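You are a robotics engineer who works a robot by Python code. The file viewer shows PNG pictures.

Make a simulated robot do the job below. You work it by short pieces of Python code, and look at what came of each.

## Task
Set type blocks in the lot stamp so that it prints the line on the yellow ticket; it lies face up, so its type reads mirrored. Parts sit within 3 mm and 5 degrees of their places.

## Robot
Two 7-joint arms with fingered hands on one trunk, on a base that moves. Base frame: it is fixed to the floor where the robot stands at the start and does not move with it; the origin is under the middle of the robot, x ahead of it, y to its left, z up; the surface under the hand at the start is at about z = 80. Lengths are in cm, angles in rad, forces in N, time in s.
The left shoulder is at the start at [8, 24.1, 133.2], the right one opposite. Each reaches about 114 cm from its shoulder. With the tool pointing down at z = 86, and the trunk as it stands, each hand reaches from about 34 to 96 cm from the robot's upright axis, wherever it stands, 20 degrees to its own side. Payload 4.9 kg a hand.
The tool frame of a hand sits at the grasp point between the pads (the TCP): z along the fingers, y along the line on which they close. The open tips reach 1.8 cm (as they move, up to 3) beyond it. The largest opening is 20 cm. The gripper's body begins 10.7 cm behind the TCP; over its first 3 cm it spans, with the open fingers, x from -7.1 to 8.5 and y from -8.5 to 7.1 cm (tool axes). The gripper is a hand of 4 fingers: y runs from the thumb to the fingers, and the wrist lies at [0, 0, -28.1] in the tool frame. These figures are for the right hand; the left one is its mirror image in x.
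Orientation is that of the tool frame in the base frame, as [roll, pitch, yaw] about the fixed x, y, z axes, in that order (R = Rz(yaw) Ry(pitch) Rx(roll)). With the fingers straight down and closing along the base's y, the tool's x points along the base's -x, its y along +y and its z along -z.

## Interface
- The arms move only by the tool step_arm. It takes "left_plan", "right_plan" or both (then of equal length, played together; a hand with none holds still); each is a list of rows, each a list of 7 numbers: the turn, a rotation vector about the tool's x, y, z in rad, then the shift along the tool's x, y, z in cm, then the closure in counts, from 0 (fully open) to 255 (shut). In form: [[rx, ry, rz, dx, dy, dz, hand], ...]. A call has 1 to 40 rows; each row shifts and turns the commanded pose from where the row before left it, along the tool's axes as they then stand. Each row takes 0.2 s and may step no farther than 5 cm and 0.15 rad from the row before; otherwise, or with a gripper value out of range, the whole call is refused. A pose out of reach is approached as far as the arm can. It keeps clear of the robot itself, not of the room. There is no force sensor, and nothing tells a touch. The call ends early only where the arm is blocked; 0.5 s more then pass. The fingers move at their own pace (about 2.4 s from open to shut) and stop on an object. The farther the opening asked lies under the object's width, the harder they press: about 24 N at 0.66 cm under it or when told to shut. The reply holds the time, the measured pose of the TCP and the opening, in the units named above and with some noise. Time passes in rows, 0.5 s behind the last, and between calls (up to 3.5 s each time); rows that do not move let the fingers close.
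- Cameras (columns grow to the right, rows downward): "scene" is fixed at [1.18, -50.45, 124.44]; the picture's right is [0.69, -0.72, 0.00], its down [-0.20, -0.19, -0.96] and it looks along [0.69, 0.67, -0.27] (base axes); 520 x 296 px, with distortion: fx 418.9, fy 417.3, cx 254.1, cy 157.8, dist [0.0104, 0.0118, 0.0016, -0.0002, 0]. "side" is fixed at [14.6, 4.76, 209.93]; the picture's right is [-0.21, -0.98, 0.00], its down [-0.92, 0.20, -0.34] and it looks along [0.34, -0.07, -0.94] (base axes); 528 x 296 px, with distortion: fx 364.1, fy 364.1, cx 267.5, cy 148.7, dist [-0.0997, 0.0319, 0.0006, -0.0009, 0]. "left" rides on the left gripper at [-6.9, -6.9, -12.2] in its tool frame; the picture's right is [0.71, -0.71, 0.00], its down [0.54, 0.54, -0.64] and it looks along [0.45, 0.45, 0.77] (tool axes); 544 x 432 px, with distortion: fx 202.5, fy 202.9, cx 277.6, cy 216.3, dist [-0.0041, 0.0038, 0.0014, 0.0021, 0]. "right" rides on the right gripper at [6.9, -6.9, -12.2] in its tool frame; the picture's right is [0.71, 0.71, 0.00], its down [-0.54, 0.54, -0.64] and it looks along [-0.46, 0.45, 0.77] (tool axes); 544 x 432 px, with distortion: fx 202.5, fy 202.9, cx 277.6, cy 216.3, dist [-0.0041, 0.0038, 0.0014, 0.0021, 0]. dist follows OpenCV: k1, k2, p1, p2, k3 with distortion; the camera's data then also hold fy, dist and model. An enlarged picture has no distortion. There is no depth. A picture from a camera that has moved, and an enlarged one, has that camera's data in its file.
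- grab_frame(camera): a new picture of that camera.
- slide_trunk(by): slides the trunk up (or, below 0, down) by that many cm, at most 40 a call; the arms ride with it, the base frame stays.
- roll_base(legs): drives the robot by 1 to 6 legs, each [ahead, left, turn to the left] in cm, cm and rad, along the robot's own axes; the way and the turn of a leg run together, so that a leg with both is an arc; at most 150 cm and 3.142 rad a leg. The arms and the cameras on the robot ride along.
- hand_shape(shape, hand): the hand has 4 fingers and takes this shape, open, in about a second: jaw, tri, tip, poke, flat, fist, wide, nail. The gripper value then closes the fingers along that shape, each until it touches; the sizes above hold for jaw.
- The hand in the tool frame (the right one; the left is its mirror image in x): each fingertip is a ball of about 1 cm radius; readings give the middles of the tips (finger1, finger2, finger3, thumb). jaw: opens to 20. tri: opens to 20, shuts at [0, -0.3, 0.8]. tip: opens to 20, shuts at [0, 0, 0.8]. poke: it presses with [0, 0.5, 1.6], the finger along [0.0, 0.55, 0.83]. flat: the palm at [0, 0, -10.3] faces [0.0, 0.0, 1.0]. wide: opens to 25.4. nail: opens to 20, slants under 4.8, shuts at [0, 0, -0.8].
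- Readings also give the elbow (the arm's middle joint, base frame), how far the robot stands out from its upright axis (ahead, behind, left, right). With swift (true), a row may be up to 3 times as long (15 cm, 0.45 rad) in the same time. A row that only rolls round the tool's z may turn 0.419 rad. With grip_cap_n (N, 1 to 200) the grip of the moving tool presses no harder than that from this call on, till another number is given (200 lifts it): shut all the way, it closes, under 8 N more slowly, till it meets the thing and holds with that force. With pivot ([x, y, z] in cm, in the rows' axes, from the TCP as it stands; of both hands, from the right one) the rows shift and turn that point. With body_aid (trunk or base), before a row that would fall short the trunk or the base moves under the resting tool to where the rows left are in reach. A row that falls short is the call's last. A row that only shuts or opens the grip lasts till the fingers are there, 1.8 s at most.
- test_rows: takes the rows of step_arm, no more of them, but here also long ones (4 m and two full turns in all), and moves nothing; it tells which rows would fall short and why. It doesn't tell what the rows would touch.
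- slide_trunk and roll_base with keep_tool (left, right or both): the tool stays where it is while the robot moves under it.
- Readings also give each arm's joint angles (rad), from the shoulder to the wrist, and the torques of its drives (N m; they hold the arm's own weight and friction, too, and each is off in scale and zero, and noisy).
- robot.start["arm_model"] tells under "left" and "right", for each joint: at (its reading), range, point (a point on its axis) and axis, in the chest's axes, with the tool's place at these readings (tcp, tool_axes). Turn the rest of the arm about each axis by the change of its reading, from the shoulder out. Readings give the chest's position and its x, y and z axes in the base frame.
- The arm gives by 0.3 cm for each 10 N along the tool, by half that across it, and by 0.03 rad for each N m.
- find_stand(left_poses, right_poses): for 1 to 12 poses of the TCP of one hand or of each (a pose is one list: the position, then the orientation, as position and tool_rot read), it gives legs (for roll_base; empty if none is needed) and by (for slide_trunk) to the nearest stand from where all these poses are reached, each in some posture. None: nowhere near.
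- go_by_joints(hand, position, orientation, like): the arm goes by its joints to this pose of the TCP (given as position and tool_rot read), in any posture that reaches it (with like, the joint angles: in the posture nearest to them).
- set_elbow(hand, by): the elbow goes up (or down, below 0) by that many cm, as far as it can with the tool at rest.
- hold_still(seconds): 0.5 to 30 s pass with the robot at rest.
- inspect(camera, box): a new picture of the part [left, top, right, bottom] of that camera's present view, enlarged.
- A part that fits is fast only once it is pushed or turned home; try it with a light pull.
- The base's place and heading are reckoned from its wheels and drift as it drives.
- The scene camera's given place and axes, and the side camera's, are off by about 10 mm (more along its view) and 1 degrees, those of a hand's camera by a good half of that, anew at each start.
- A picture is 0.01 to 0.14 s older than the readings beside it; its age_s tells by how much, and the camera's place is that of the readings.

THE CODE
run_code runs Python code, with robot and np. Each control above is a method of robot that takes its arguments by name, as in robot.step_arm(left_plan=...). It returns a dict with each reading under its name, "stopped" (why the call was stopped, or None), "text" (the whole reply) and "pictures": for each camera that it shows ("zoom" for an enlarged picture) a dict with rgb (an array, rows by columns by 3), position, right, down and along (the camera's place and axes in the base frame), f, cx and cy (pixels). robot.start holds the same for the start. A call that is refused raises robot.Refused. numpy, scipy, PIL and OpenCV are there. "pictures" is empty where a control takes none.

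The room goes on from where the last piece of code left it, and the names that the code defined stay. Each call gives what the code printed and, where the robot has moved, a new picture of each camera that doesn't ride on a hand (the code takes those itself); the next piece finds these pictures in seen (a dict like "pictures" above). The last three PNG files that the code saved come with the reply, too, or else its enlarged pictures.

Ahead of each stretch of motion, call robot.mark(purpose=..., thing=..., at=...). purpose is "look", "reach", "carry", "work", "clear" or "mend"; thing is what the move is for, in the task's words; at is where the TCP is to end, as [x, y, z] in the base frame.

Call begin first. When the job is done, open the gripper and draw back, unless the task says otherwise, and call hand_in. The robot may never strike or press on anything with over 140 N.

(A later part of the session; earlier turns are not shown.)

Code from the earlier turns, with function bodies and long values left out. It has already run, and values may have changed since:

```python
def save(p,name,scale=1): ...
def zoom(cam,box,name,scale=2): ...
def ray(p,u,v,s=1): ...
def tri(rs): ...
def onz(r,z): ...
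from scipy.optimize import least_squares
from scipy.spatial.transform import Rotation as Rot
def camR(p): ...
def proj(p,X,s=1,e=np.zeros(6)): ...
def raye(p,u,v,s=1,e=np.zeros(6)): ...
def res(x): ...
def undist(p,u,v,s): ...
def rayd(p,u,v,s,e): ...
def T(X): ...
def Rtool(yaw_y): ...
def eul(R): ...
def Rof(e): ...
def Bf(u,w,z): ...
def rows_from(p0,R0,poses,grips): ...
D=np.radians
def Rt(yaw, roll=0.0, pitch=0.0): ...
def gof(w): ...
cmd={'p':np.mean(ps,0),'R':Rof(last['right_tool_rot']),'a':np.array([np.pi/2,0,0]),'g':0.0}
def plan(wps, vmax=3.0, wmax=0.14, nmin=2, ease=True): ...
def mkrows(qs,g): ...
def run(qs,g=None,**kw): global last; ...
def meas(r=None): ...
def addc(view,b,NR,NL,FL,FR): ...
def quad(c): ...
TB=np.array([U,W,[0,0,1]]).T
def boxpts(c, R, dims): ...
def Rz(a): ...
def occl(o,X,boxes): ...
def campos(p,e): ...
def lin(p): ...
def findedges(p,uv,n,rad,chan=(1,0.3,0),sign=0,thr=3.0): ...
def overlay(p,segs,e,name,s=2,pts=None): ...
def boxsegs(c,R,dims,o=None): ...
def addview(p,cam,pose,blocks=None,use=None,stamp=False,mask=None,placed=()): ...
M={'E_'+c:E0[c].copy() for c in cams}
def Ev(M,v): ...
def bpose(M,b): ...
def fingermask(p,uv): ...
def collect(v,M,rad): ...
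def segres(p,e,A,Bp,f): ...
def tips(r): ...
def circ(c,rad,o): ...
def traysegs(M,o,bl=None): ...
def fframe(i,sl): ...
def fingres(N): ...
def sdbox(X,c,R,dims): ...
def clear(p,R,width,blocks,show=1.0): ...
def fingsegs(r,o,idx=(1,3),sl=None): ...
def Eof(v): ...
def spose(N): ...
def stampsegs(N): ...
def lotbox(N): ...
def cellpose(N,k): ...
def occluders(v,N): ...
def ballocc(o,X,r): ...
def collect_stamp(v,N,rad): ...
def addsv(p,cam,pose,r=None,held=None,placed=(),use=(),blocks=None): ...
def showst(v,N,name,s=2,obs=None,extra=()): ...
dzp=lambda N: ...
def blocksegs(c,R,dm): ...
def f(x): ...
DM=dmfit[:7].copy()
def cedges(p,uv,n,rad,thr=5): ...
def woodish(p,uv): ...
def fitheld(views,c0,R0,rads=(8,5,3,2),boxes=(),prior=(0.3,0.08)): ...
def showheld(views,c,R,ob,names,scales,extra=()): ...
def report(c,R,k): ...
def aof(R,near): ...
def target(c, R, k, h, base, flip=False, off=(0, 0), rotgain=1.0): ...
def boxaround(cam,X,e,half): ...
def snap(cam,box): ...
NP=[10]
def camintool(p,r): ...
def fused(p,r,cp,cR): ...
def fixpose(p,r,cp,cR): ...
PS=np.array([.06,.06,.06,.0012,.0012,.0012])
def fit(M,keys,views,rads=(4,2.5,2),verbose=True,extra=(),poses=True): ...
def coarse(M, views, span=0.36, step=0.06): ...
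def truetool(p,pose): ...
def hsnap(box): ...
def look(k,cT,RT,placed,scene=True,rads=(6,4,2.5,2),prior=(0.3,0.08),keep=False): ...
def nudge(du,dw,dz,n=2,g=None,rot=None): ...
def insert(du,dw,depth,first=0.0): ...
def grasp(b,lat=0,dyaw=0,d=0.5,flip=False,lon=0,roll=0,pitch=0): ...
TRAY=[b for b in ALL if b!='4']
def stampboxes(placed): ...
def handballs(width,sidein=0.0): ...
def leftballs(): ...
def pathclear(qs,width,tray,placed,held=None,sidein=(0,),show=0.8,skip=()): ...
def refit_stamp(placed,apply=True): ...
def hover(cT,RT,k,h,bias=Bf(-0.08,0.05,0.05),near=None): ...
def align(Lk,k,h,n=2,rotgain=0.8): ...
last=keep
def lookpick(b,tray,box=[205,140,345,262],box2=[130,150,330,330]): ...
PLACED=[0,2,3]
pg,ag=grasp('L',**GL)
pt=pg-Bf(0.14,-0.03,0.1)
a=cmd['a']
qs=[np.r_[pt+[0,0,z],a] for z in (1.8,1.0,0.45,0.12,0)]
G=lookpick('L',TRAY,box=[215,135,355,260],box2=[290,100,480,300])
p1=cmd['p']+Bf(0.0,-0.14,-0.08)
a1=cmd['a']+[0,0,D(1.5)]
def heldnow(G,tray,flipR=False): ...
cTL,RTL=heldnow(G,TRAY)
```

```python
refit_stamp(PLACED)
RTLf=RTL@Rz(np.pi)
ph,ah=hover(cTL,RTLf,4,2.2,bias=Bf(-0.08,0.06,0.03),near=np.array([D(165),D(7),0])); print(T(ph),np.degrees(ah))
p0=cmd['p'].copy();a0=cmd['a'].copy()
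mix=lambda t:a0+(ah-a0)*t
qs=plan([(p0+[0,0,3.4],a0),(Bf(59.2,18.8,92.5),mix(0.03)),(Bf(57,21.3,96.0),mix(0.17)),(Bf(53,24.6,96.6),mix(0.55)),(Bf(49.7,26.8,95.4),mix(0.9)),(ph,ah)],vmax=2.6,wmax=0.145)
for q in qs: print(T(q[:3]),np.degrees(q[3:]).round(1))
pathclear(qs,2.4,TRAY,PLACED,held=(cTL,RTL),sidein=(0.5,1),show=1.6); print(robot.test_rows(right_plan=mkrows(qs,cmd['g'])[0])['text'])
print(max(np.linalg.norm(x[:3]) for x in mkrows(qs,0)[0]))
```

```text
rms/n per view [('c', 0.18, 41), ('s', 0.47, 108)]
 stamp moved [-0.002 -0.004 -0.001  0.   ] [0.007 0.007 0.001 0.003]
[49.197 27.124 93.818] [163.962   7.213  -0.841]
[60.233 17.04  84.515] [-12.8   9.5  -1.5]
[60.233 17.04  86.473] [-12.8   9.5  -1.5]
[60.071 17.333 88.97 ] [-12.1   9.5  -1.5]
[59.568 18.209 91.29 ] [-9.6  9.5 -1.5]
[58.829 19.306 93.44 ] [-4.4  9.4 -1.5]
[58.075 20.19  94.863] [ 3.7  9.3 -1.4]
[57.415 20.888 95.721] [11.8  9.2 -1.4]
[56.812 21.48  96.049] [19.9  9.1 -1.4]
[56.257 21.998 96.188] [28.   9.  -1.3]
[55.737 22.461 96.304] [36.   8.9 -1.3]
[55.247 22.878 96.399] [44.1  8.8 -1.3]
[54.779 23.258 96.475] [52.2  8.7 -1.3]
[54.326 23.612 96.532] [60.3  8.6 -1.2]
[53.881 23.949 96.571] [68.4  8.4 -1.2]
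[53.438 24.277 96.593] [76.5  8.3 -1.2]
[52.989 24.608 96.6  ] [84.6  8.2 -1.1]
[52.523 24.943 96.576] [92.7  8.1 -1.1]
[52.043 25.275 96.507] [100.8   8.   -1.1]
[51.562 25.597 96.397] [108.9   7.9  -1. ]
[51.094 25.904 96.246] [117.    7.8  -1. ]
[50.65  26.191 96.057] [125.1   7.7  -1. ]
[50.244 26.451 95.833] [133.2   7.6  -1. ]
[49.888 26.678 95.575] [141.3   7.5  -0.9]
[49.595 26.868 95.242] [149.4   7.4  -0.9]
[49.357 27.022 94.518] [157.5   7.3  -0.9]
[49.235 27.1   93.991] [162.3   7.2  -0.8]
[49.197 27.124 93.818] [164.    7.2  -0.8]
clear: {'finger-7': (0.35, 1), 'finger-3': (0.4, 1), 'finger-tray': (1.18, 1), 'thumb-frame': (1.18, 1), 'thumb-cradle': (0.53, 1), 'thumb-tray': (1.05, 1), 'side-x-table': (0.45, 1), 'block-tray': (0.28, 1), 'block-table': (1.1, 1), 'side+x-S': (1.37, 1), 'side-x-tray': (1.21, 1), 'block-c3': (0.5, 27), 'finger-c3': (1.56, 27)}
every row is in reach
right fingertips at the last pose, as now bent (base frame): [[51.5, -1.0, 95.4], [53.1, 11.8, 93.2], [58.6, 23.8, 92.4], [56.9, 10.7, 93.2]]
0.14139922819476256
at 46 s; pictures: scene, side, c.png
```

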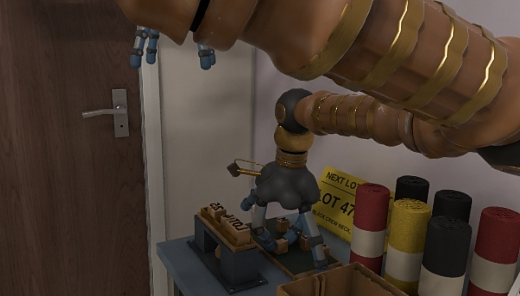

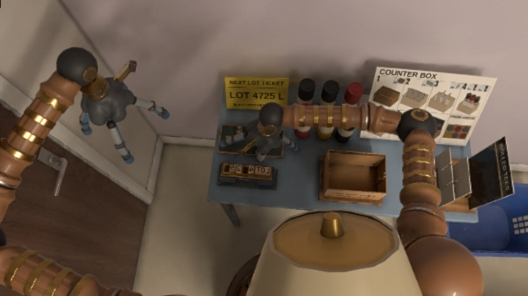

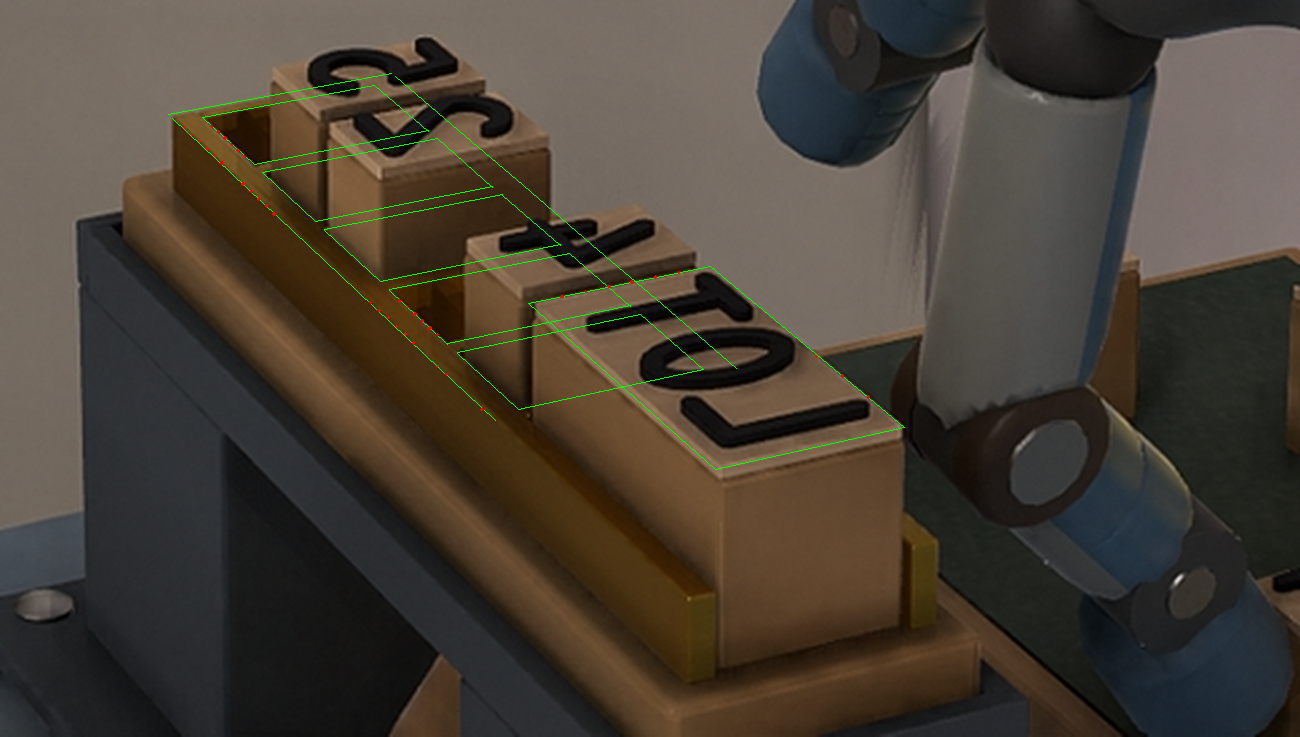

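```python
robot.mark(purpose='carry',thing='type block L',at=(ph-[0,0,2.9]).tolist())
r=run(qs)
def look(k,cT,RT,placed,scene=True,rads=(6,4,2.5,2),prior=(0.3,0.08),span=0.24):
    NP[0]+=1; pose=f'r{NP[0]}'
    hA=hsnap([236,156,316,232]); M['P_'+pose]=np.zeros(6); pp,Rr=truetool(hA,pose)
    p=robot.grab_frame(camera='right')['pictures']['right']
    cs,Rs=spose(M); q=proj(p,np.array([cs+Rs@np.array([a,b,0]) for a in (-1.8,1.8) for b in (-1.2,10.2)]),1,M['E_right'])
    lo=np.clip(q.min(0)-4,0,[543,431]);hi=np.clip(q.max(0)+4,0,[543,431]); hB=hsnap([int(lo[0]),int(lo[1]),int(hi[0]),int(hi[1])])
    vs=[dict(p=x,cam='right',pose=pose,blocks=[],use=[],stamp=True,mask=None,placed=list(placed),r=last,held=(pp+Rr@cT,Rr@RT)) for x in (hA,hB)]
    coarse(M,vs,span=span); obs,sd=fit(M,[],vs,rads=(4,2.5,2)); e=M['E_right']+M['P_'+pose]
    pp,Rr=truetool(hA,pose); print(' true-cmd',T(pp-cmd['p']),np.degrees(Rot.from_matrix(cmd['R'].T@Rr).as_rotvec()),'sdP',sd['P_'+pose][:3])
    c0=pp+Rr@cT; R0=Rr@RT; hv=[(hA,e)]
    if scene: hv.append((snap('scene',boxaround('scene',c0-[0,0,1.5],M['E_scene'],(31,18))),M['E_scene']))
    bx=occluders(dict(placed=placed),M)
    print(' predicted:',end=''); report(c0,R0,k)
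    c,R,ob=fitheld(hv,c0,R0,rads=rads,boxes=bx,prior=prior); report(c,R,k); showheld(hv,c,R,ob,['a.png','b.png'],[2,2.5]); showst(vs[1],M,'c.png',obs=obs[id(vs[1])] or None)
    print(' in tool',(c-pp)@Rr,np.degrees(Rot.from_matrix(Rr.T@R@RT.T).as_rotvec()))
    return dict(c=c,R=R,cT=(c-pp)@Rr,RT=Rr.T@R,vs=vs,hv=hv,tool=(pp,Rr),pred=(c0,R0))
L1=look(4,cTL,RTLf,PLACED,rads=(12,8,5,3,2),span=0.36)
```

```text
rows 27 t 51.3 stopped None | meas [49.189 27.192 93.92 ] err(T) [-0.008  0.068  0.102] rot err deg [-0.069  0.004  0.13 ] w 2.76
 tips [[11.55, -0.01, 0.55], [0.01, 1.99, 0.61], [-11.49, 0.01, 0.61], [0.01, -2.04, 0.56]] 
 joints [0.145, 1.471, -1.724, 1.721, 1.494, -1.548, -1.271] torq [-0.55, 32.52, 15.69, 2.67, -0.11, -0.26, -0.14] elbow [52.09, -26.48, 128.22] trunk [-35.0, 49.0]
rms/n per view [('r29', None, 0), ('r29', 0.2, 54)]
 true-cmd [0.076 0.276 0.106] [ 0.015 -0.081  0.134] sdP [0.021 0.024 0.03 ]
 predicted: bottom vs cell (u,w,z) [0.156 0.221 2.277] top [0.155 0.217 5.018] tilt about u,w, yaw deg [ 0.08  -0.03  -0.133]
 edges [(0, 2, 16, 0.5), (0, 3, 16, 0.02), (0, 5, 14, -0.02), (0, 8, 3, 0.17), (0, 10, 12, 0.07), (1, 0, 12, -0.08), (1, 3, 12, -0.23), (1, 5, 16, 0.67), (1, 6, 16, -0.42), (1, 9, 16, -0.04)]
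 sd [0.003 0.003 0.002 0.002 0.002 0.002]
 bottom vs cell (u,w,z) [0.14  0.242 2.203] top [0.095 0.247 4.944] tilt about u,w, yaw deg [-0.098 -0.933 -0.623]
 in tool [-0.29   0.12   0.055] [0.83  0.193 0.602]
at 51 s; pictures: scene, side, a.png, b.png, c.png
```

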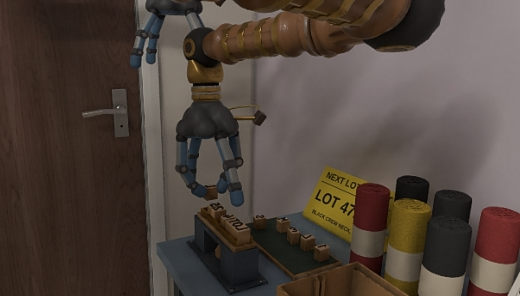

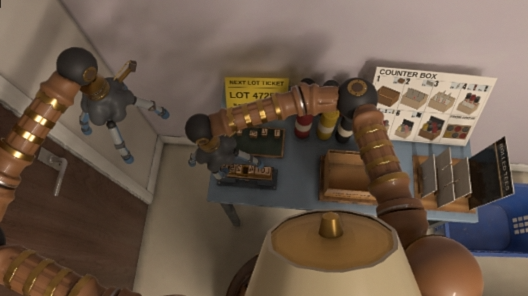

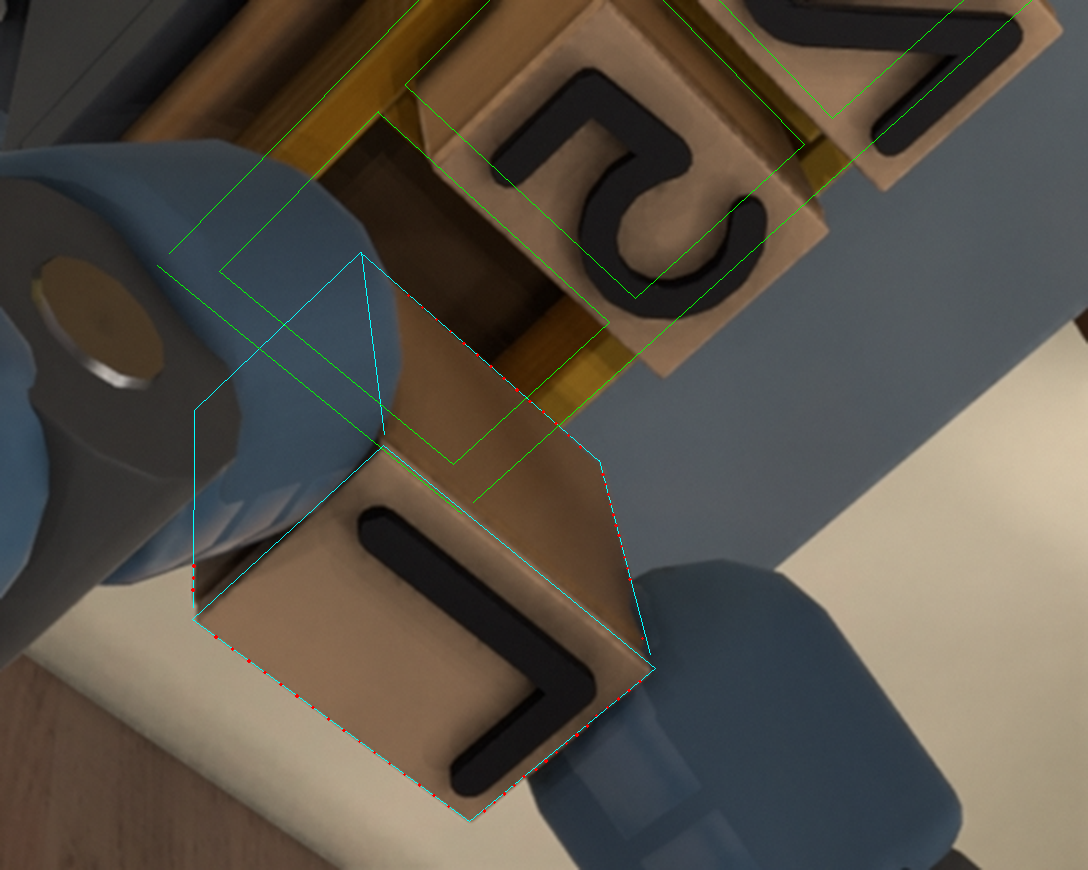

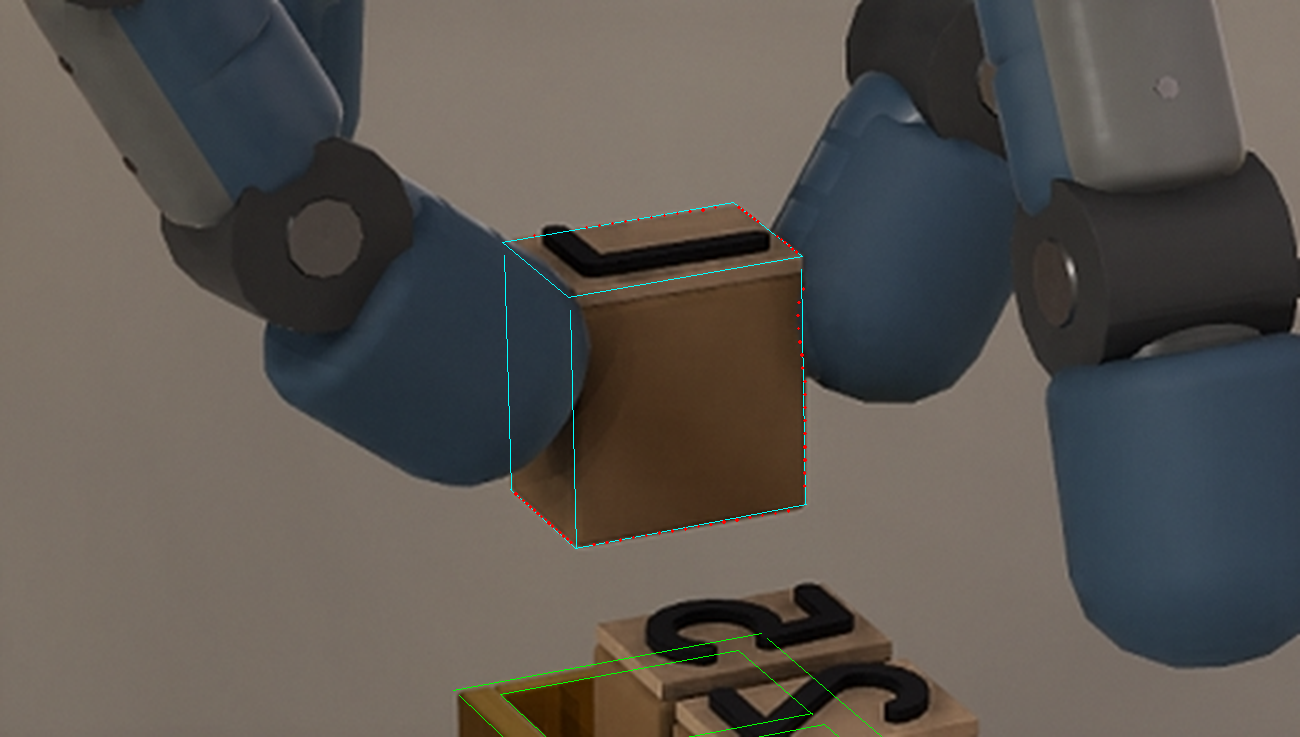

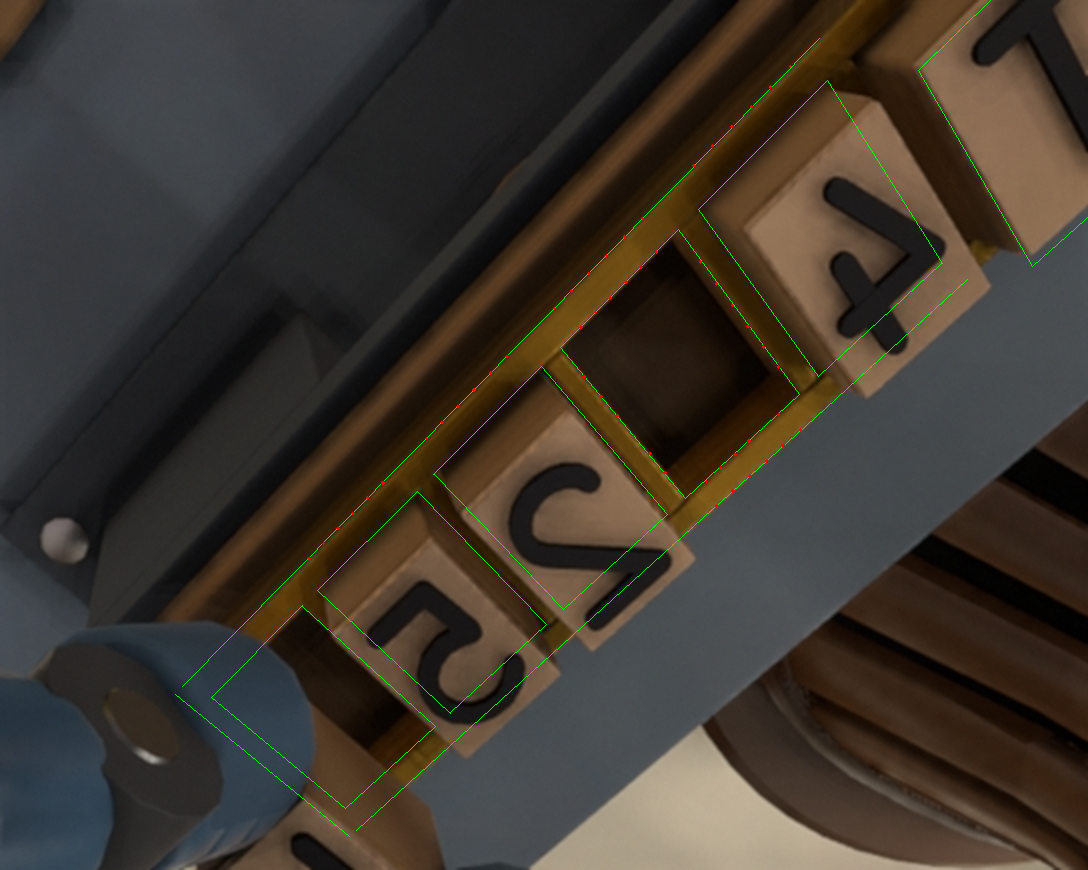

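```python
def joint(Lk,k,placed):
    vs,hv=Lk['vs'],Lk['hv']; pose=vs[0]['pose']; key='P_'+pose
    sob=[collect_stamp(v,M,2) for v in vs]; SS=stampsegs(M)
    c0,R0,ob=fitheld(hv,Lk['c'],Lk['R'],rads=(2,),boxes=occluders(dict(placed=placed),M))
    def f(x):
        e=M['E_right']+x[:6]; r=[]
        for v,so in zip(vs,sob):
            for o in so: r.append(segres(v['p'],e,SS[o[1]][0],SS[o[1]][1],o[4])*o[5])
        SG=blocksegs(c0+x[6:9],Rot.from_rotvec(x[9:]).as_matrix()@R0,DM)
        for vi,kk,ff in ob: r.append(segres(hv[vi][0],e if vi==0 else hv[vi][1],SG[kk][0],SG[kk][1],ff)*0.6)
        r=np.concatenate(r); return np.r_[np.sign(r)*np.sqrt(2*np.log1p((r/0.6)**2/2))*1.2,x[:6]/(PS*1.5),x[9:]/0.03]
    s=least_squares(f,np.r_[M[key],np.zeros(6)],x_scale=[.1]*3+[.005]*3+[.1]*3+[.03]*3); M[key]=s.x[:6]
    c=c0+s.x[6:9];R=Rot.from_rotvec(s.x[9:]).as_matrix()@R0; pp,Rr=truetool(hv[0][0],pose)
    print(' joint:',end=''); report(c,R,k); print('  true-cmd',T(pp-cmd['p']),'in tool',(c-pp)@Rr)
    Lk.update(c=c,R=R,cT=(c-pp)@Rr,RT=Rr.T@R,tool=(pp,Rr)); return Lk
L1=joint(L1,4,PLACED)
align(L1,4,0.16,n=4)
L1=joint(look(4,L1['cT'],L1['RT'],PLACED,span=0.36),4,PLACED)
```

```text
edges [(0, 2, 16, 0.5), (0, 3, 16, 0.02), (0, 5, 14, -0.02), (0, 8, 3, 0.17), (0, 10, 12, 0.07), (1, 0, 12, -0.08), (1, 3, 12, -0.23), (1, 5, 16, 0.67), (1, 6, 16, -0.42), (1, 9, 16, -0.04)]
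 sd [0.003 0.003 0.002 0.002 0.002 0.002]
 joint: bottom vs cell (u,w,z) [0.142 0.24  2.197] top [0.107 0.24  4.938] tilt about u,w, yaw deg [-0.006 -0.729 -0.696]
  true-cmd [0.078 0.278 0.084] in tool [-0.28   0.111  0.041]
rows 4 t 52.6 stopped None | meas [49.056 26.91  91.85 ] err(T) [-0.028  0.024  0.07 ] rot err deg [ 0.003 -0.145  0.127] w 2.76
 tips [[11.55, -0.01, 0.55], [0.01, 1.99, 0.61], [-11.49, 0.01, 0.61], [0.01, -2.04, 0.56]] 
 joints [0.152, 1.442, -1.744, 1.717, 1.47, -1.531, -1.285] torq [-2.01, 32.82, 14.36, 2.28, 0.08, -0.48, -0.07] elbow [52.34, -26.68, 126.55] trunk [-35.0, 49.0]
rms/n per view [('r30', 0.26, 6), ('r30', 0.19, 41)]
 true-cmd [ 0.036 -0.022 -0.002] [ 0.042 -0.082  0.166] sdP [0.045 0.04  0.034]
 predicted: bottom vs cell (u,w,z) [-0.036 -0.299  0.073] top [-0.046 -0.3    2.815] tilt about u,w, yaw deg [ 0.019 -0.22  -0.117]
 edges [(0, 2, 16, -0.05), (0, 3, 16, -0.02), (0, 8, 3, -0.44), (0, 10, 3, 0.28), (1, 0, 12, -0.11), (1, 3, 14, 1.65), (1, 6, 16, 0.03)]
 sd [0.006 0.005 0.004 0.006 0.006 0.003]
 bottom vs cell (u,w,z) [-0.057 -0.247  0.085] top [-0.041 -0.316  2.825] tilt about u,w, yaw deg [1.437 0.331 0.175]
 in tool [-0.262  0.106  0.032] [-0.459 -1.428 -0.389]
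 edges [(0, 2, 16, -0.05), (0, 3, 16, -0.02), (0, 8, 3, -0.44), (0, 10, 3, 0.28), (1, 0, 12, -0.11), (1, 3, 14, 1.64), (1, 6, 16, 0.03)]
 sd [0.006 0.005 0.004 0.006 0.006 0.003]
 joint: bottom vs cell (u,w,z) [-0.059 -0.148  0.084] top [-0.045 -0.188  2.825] tilt about u,w, yaw deg [0.821 0.297 0.11 ]
  true-cmd [0.047 0.087 0.026] in tool [-0.285  0.12   0.058]
at 53 s; pictures: scene, side, a.png, b.png, c.png
```

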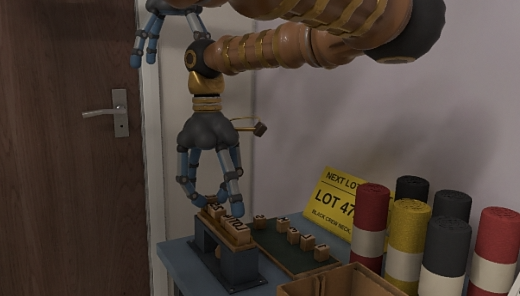

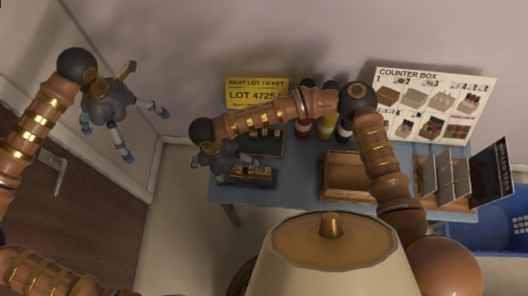

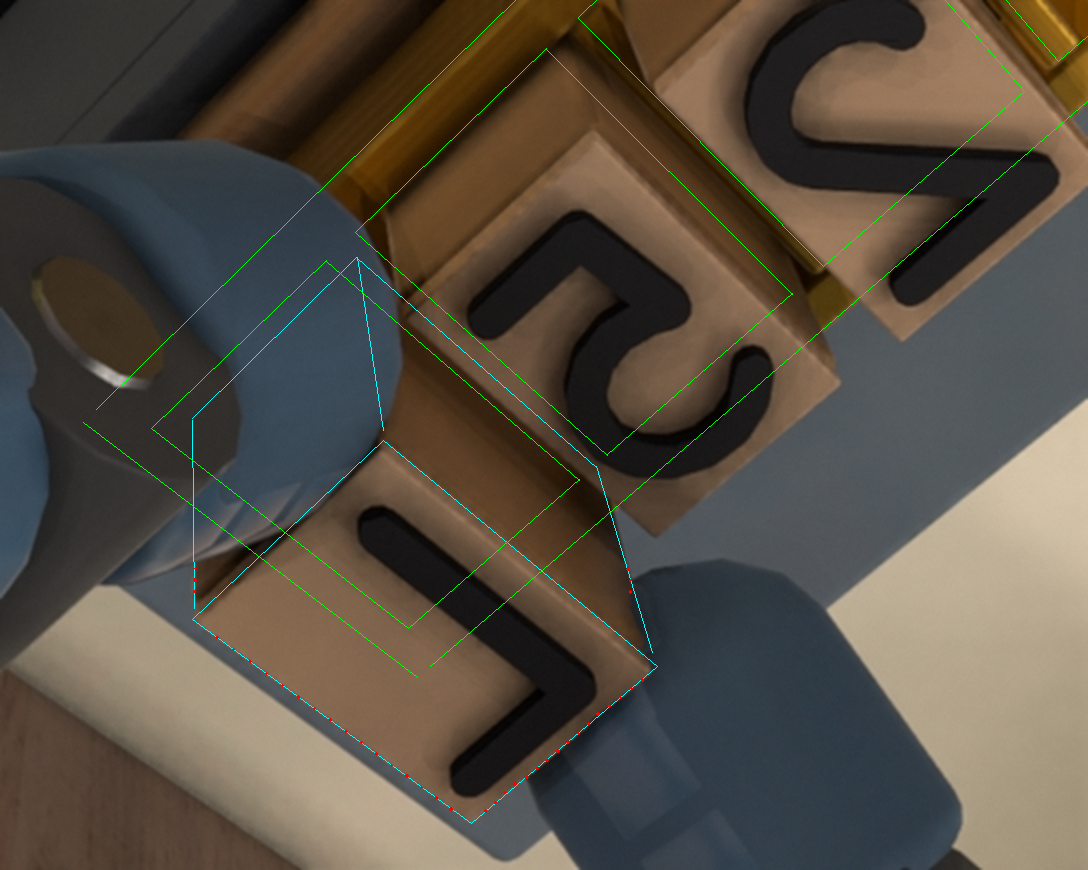

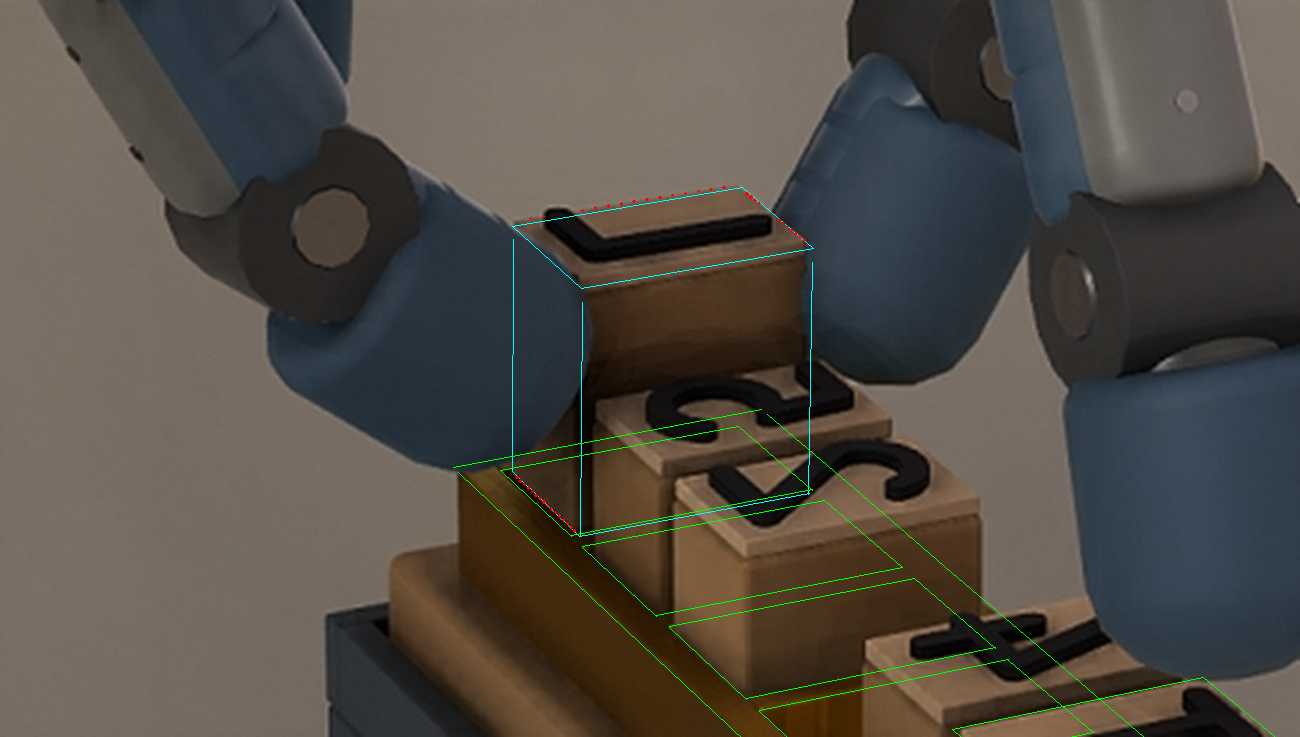

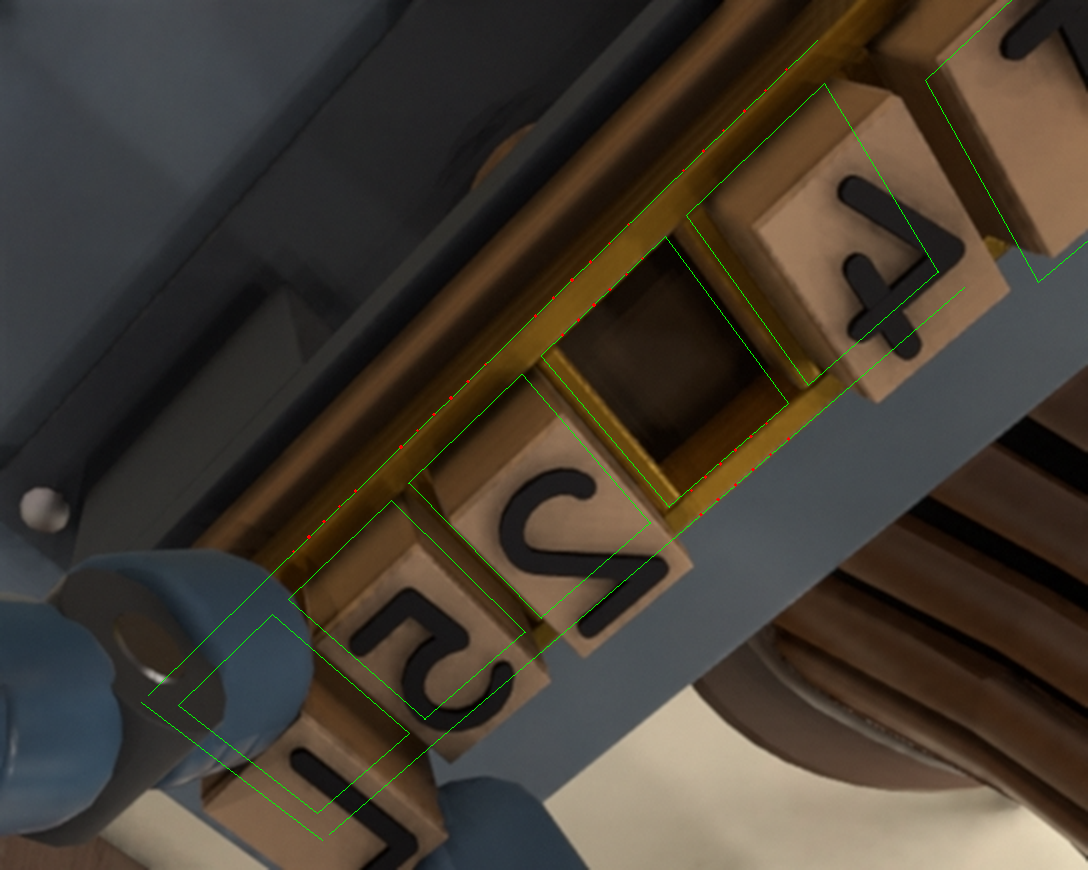

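```python
def relook(Lk,k,placed,off,cT,RT,rads=(4,2.5,2)):
    vs=Lk['vs']; pose=vs[0]['pose']; key='P_'+pose; hA=vs[0]['p']; M[key]=np.zeros(6); pp,Rr=truetool(hA,pose)
    M[key][:3]=(cmd['p']+off-pp)@camR(hA)
    obs,sd=fit(M,[],vs,rads=(6,4,2.5,2)); e=M['E_right']+M[key]; pp,Rr=truetool(hA,pose); print(' true-cmd',T(pp-cmd['p']),'sdP',sd[key][:3],[o[1] for v in vs for o in obs[id(v)]])
    c0=pp+Rr@cT; R0=Rr@RT; print(' predicted:',end=''); report(c0,R0,k); hv=[(hA,e)]+Lk['hv'][1:]
    c,R,ob=fitheld(hv,c0,R0,rads=rads,boxes=occluders(dict(placed=placed),M),prior=(0.1,0.01)); report(c,R,k)
    showheld(hv,c,R,ob,['a.png','b.png'],[2,2.5]); showst(vs[1],M,'c.png',obs=obs[id(vs[1])] or None)
    Lk.update(c=c,R=R,cT=(c-pp)@Rr,RT=Rr.T@R,hv=hv,tool=(pp,Rr),pred=(c0,R0)); return Lk
cTk=np.array([-0.28,0.111,0.041])
RTk=Rot.from_rotvec(np.radians([0.65,0.1,0.65])).as_matrix()@RTLf
L1=relook(L1,4,PLACED,Bf(0.05,0.25,0.05),cTk,RTk); L1=joint(L1,4,PLACED)
```

```text
rms/n per view [('r30', 0.27, 5), ('r30', 0.18, 53)]
 true-cmd [0.044 0.171 0.012] sdP [0.019 0.023 0.027] ['of3', 'of0', 'on1', 'in1', 'of1', 'if1', 'r1', 'l1', 'of2', 'of3']
 predicted: bottom vs cell (u,w,z) [-0.03  -0.103  0.088] top [-0.04  -0.106  2.829] tilt about u,w, yaw deg [ 0.059 -0.206 -0.193]
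 edges [(0, 2, 16, 0.23), (0, 3, 16, -0.04), (0, 8, 3, -0.15), (0, 10, 8, 0.13), (1, 0, 13, 0.05), (1, 3, 12, -0.56), (1, 6, 16, -0.14), (1, 9, 6, -0.63)]
 sd [0.004 0.004 0.003 0.004 0.004 0.002]
 bottom vs cell (u,w,z) [-0.038 -0.098  0.071] top [-0.055 -0.097  2.813] tilt about u,w, yaw deg [-0.025 -0.363 -0.19 ]
 edges [(0, 2, 16, 0.22), (0, 3, 16, -0.05), (0, 8, 3, -0.12), (0, 10, 8, 0.13), (1, 0, 13, 0.05), (1, 3, 12, -0.55), (1, 6, 16, -0.13), (1, 9, 6, -0.62)]
 sd [0.005 0.004 0.003 0.004 0.004 0.003]
 joint: bottom vs cell (u,w,z) [-0.036 -0.096  0.066] top [-0.048 -0.101  2.808] tilt about u,w, yaw deg [ 0.115 -0.249 -0.203]
  true-cmd [ 0.045  0.172 -0.   ] in tool [-0.285  0.12   0.05 ]
at 53 s; pictures: a.png, b.png, c.png
```

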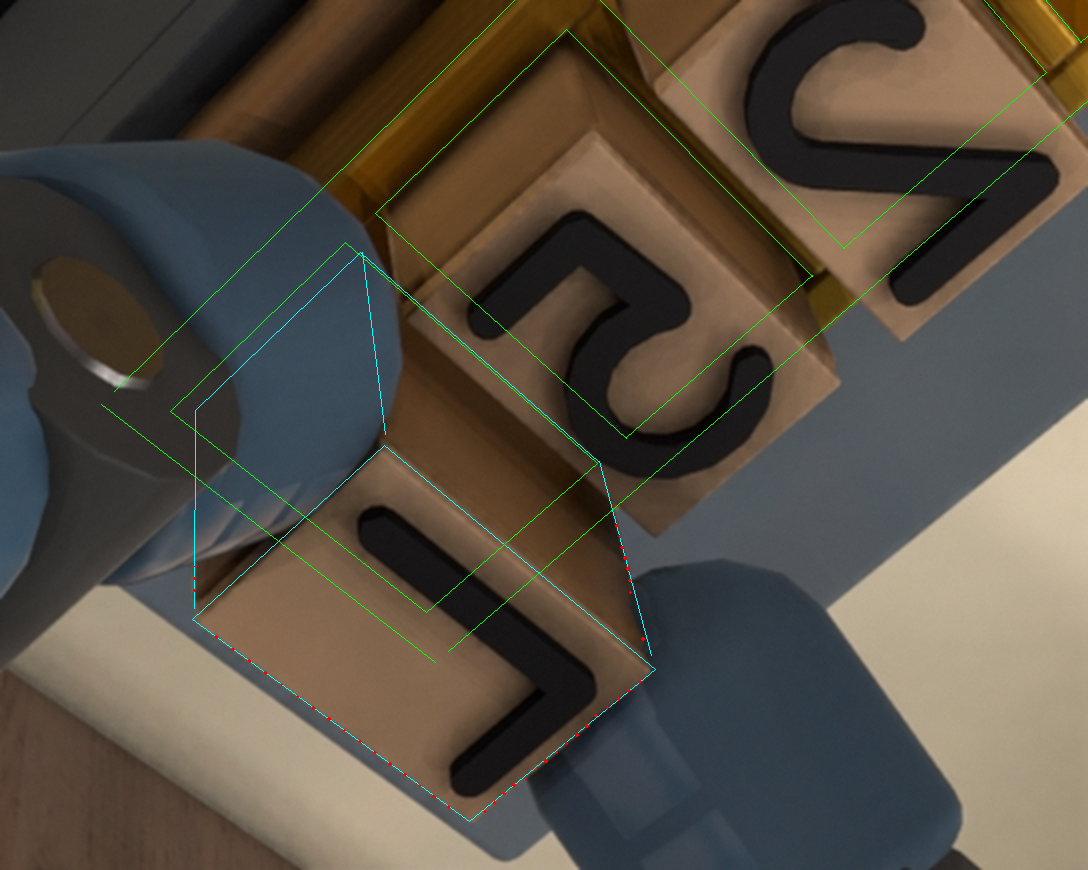

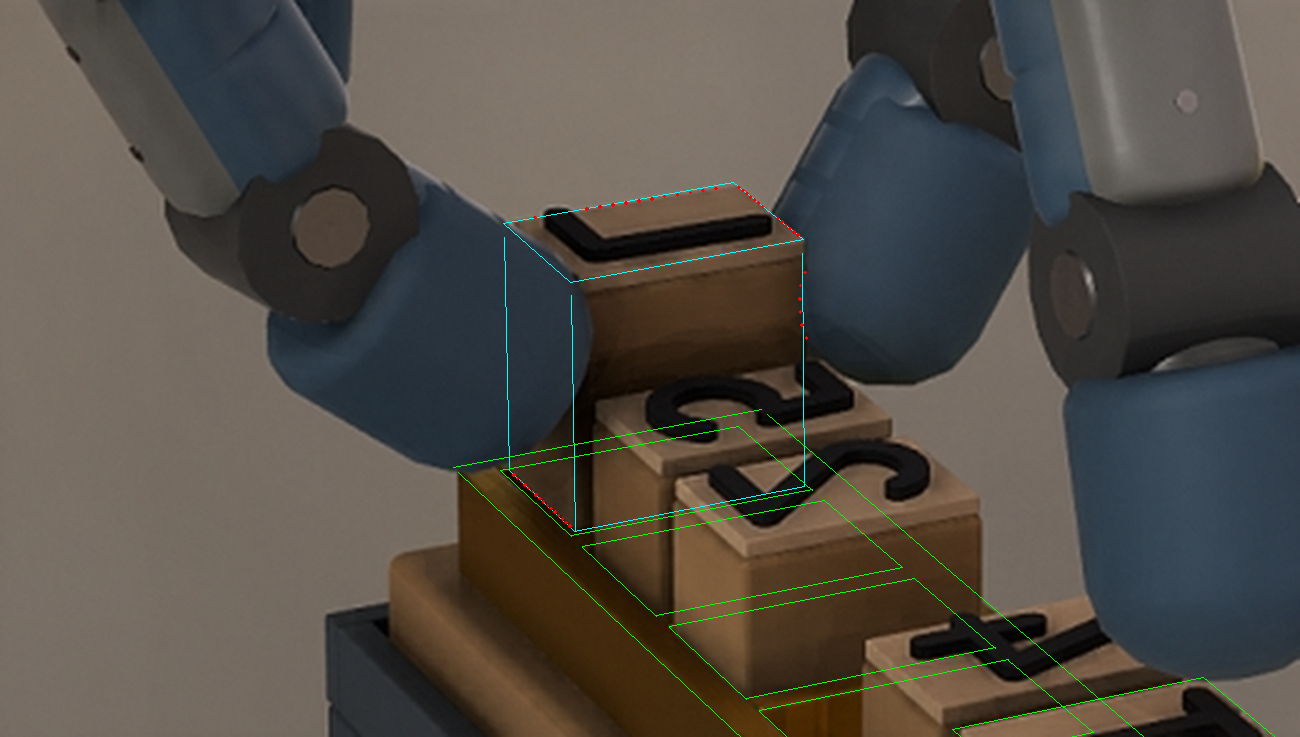

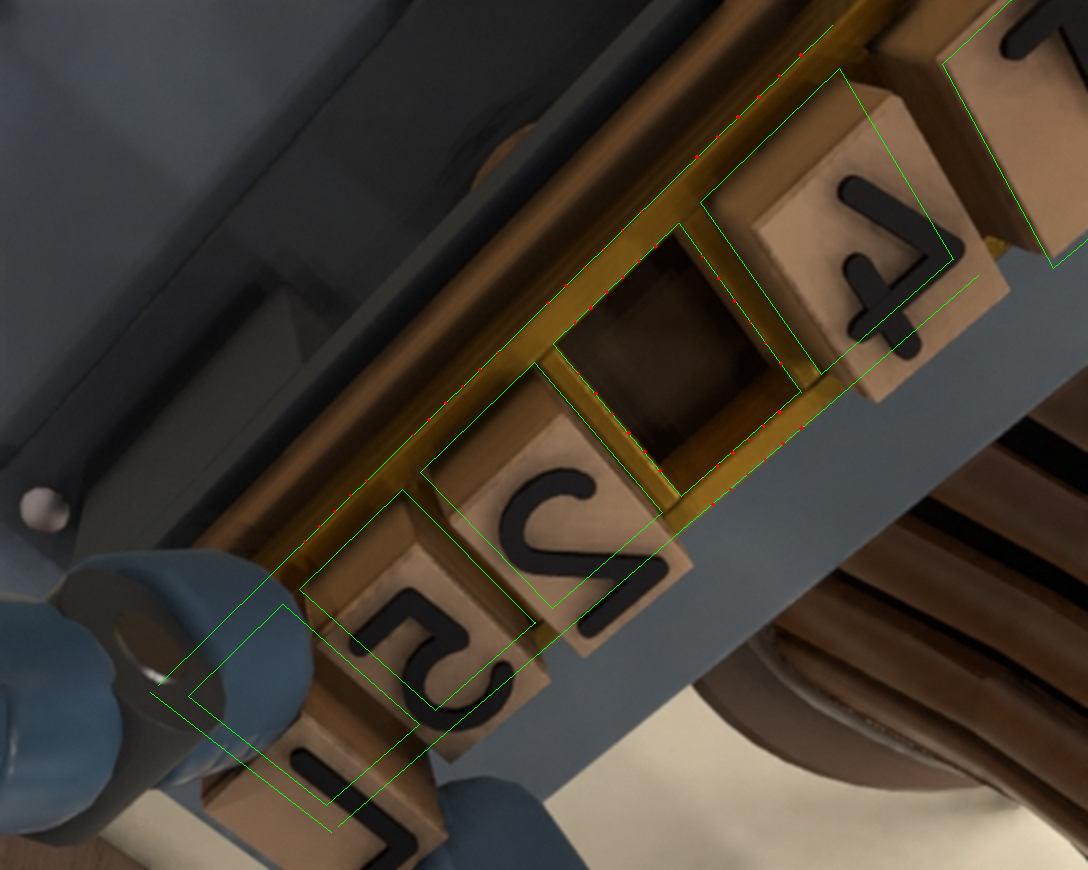

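```python
def look2(k,Lk,placed,off):
    NP[0]+=1; pose=f'r{NP[0]}'; cT,RT=Lk['cT'],Lk['RT']
    hA=hsnap([236,156,316,232]); M['P_'+pose]=np.zeros(6); pp,Rr=truetool(hA,pose)
    p=robot.grab_frame(camera='right')['pictures']['right']
    cs,Rs=spose(M); q=proj(p,np.array([cs+Rs@np.array([a,b,0]) for a in (-1.8,1.8) for b in (-1.2,10.2)]),1,M['E_right'])
    lo=np.clip(q.min(0)-4,0,[543,431]);hi=np.clip(q.max(0)+4,0,[543,431]); hB=hsnap([int(lo[0]),int(lo[1]),int(hi[0]),int(hi[1])])
    vs=[dict(p=x,cam='right',pose=pose,blocks=[],use=[],stamp=True,mask=None,placed=list(placed),r=last,held=(pp+Rr@cT,Rr@RT)) for x in (hA,hB)]
    hv=[None,(snap('scene',boxaround('scene',pp+Rr@cT-[0,0,1.5],M['E_scene'],(31,18))),M['E_scene'])]
    return joint(relook(dict(vs=vs,hv=hv),k,placed,off,cT,RT),k,placed)
nudge(0.035,0.09,0.02,n=1)
L1=look2(4,L1,PLACED,Bf(0.045,0.19,0.0))
```

```text
rows 1 t 53.1 stopped None | meas [49.095 26.922 91.86 ] err(T) [-0.026 -0.054  0.06 ] rot err deg [ 0.003 -0.145  0.127] w 2.76
 tips [[11.55, -0.01, 0.55], [0.01, 1.99, 0.61], [-11.49, 0.01, 0.61], [0.01, -2.04, 0.56]] 
 joints [0.15, 1.442, -1.742, 1.714, 1.47, -1.532, -1.286] torq [-0.45, 32.37, 15.08, 2.49, 0.02, -0.35, -0.11] elbow [52.34, -26.68, 126.55] trunk [-35.0, 49.0]
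rms/n per view [('r31', 0.25, 4), ('r31', 0.18, 53)]
 true-cmd [0.032 0.138 0.034] sdP [0.019 0.023 0.027] ['of3', 'of0', 'on1', 'in1', 'of1', 'if1', 'r1', 'l1', 'of2', 'of3']
 predicted: bottom vs cell (u,w,z) [-0.013 -0.038  0.121] top [-0.026 -0.045  2.862] tilt about u,w, yaw deg [ 0.15  -0.273 -0.16 ]
 edges [(0, 2, 16, 0.13), (0, 3, 16, -0.02), (0, 8, 3, -0.38), (0, 10, 9, 0.14), (1, 0, 12, 0.05), (1, 3, 12, -0.25), (1, 6, 16, -0.12), (1, 9, 7, -0.72)]
 sd [0.004 0.004 0.003 0.004 0.004 0.002]
 bottom vs cell (u,w,z) [-0.013 -0.039  0.127] top [-0.022 -0.046  2.868] tilt about u,w, yaw deg [ 0.134 -0.194 -0.087]
 edges [(0, 2, 16, 0.14), (0, 3, 16, -0.02), (0, 8, 3, -0.4), (0, 10, 9, 0.14), (1, 0, 12, 0.05), (1, 3, 12, -0.25), (1, 6, 16, -0.13), (1, 9, 7, -0.73)]
 sd [0.005 0.004 0.003 0.004 0.004 0.003]
 joint: bottom vs cell (u,w,z) [-0.014 -0.034  0.125] top [-0.021 -0.039  2.866] tilt about u,w, yaw deg [ 0.089 -0.154 -0.097]
  true-cmd [0.039 0.14  0.041] in tool [-0.29   0.121  0.052]
at 53 s; pictures: scene, side, a.png, b.png, c.png
```

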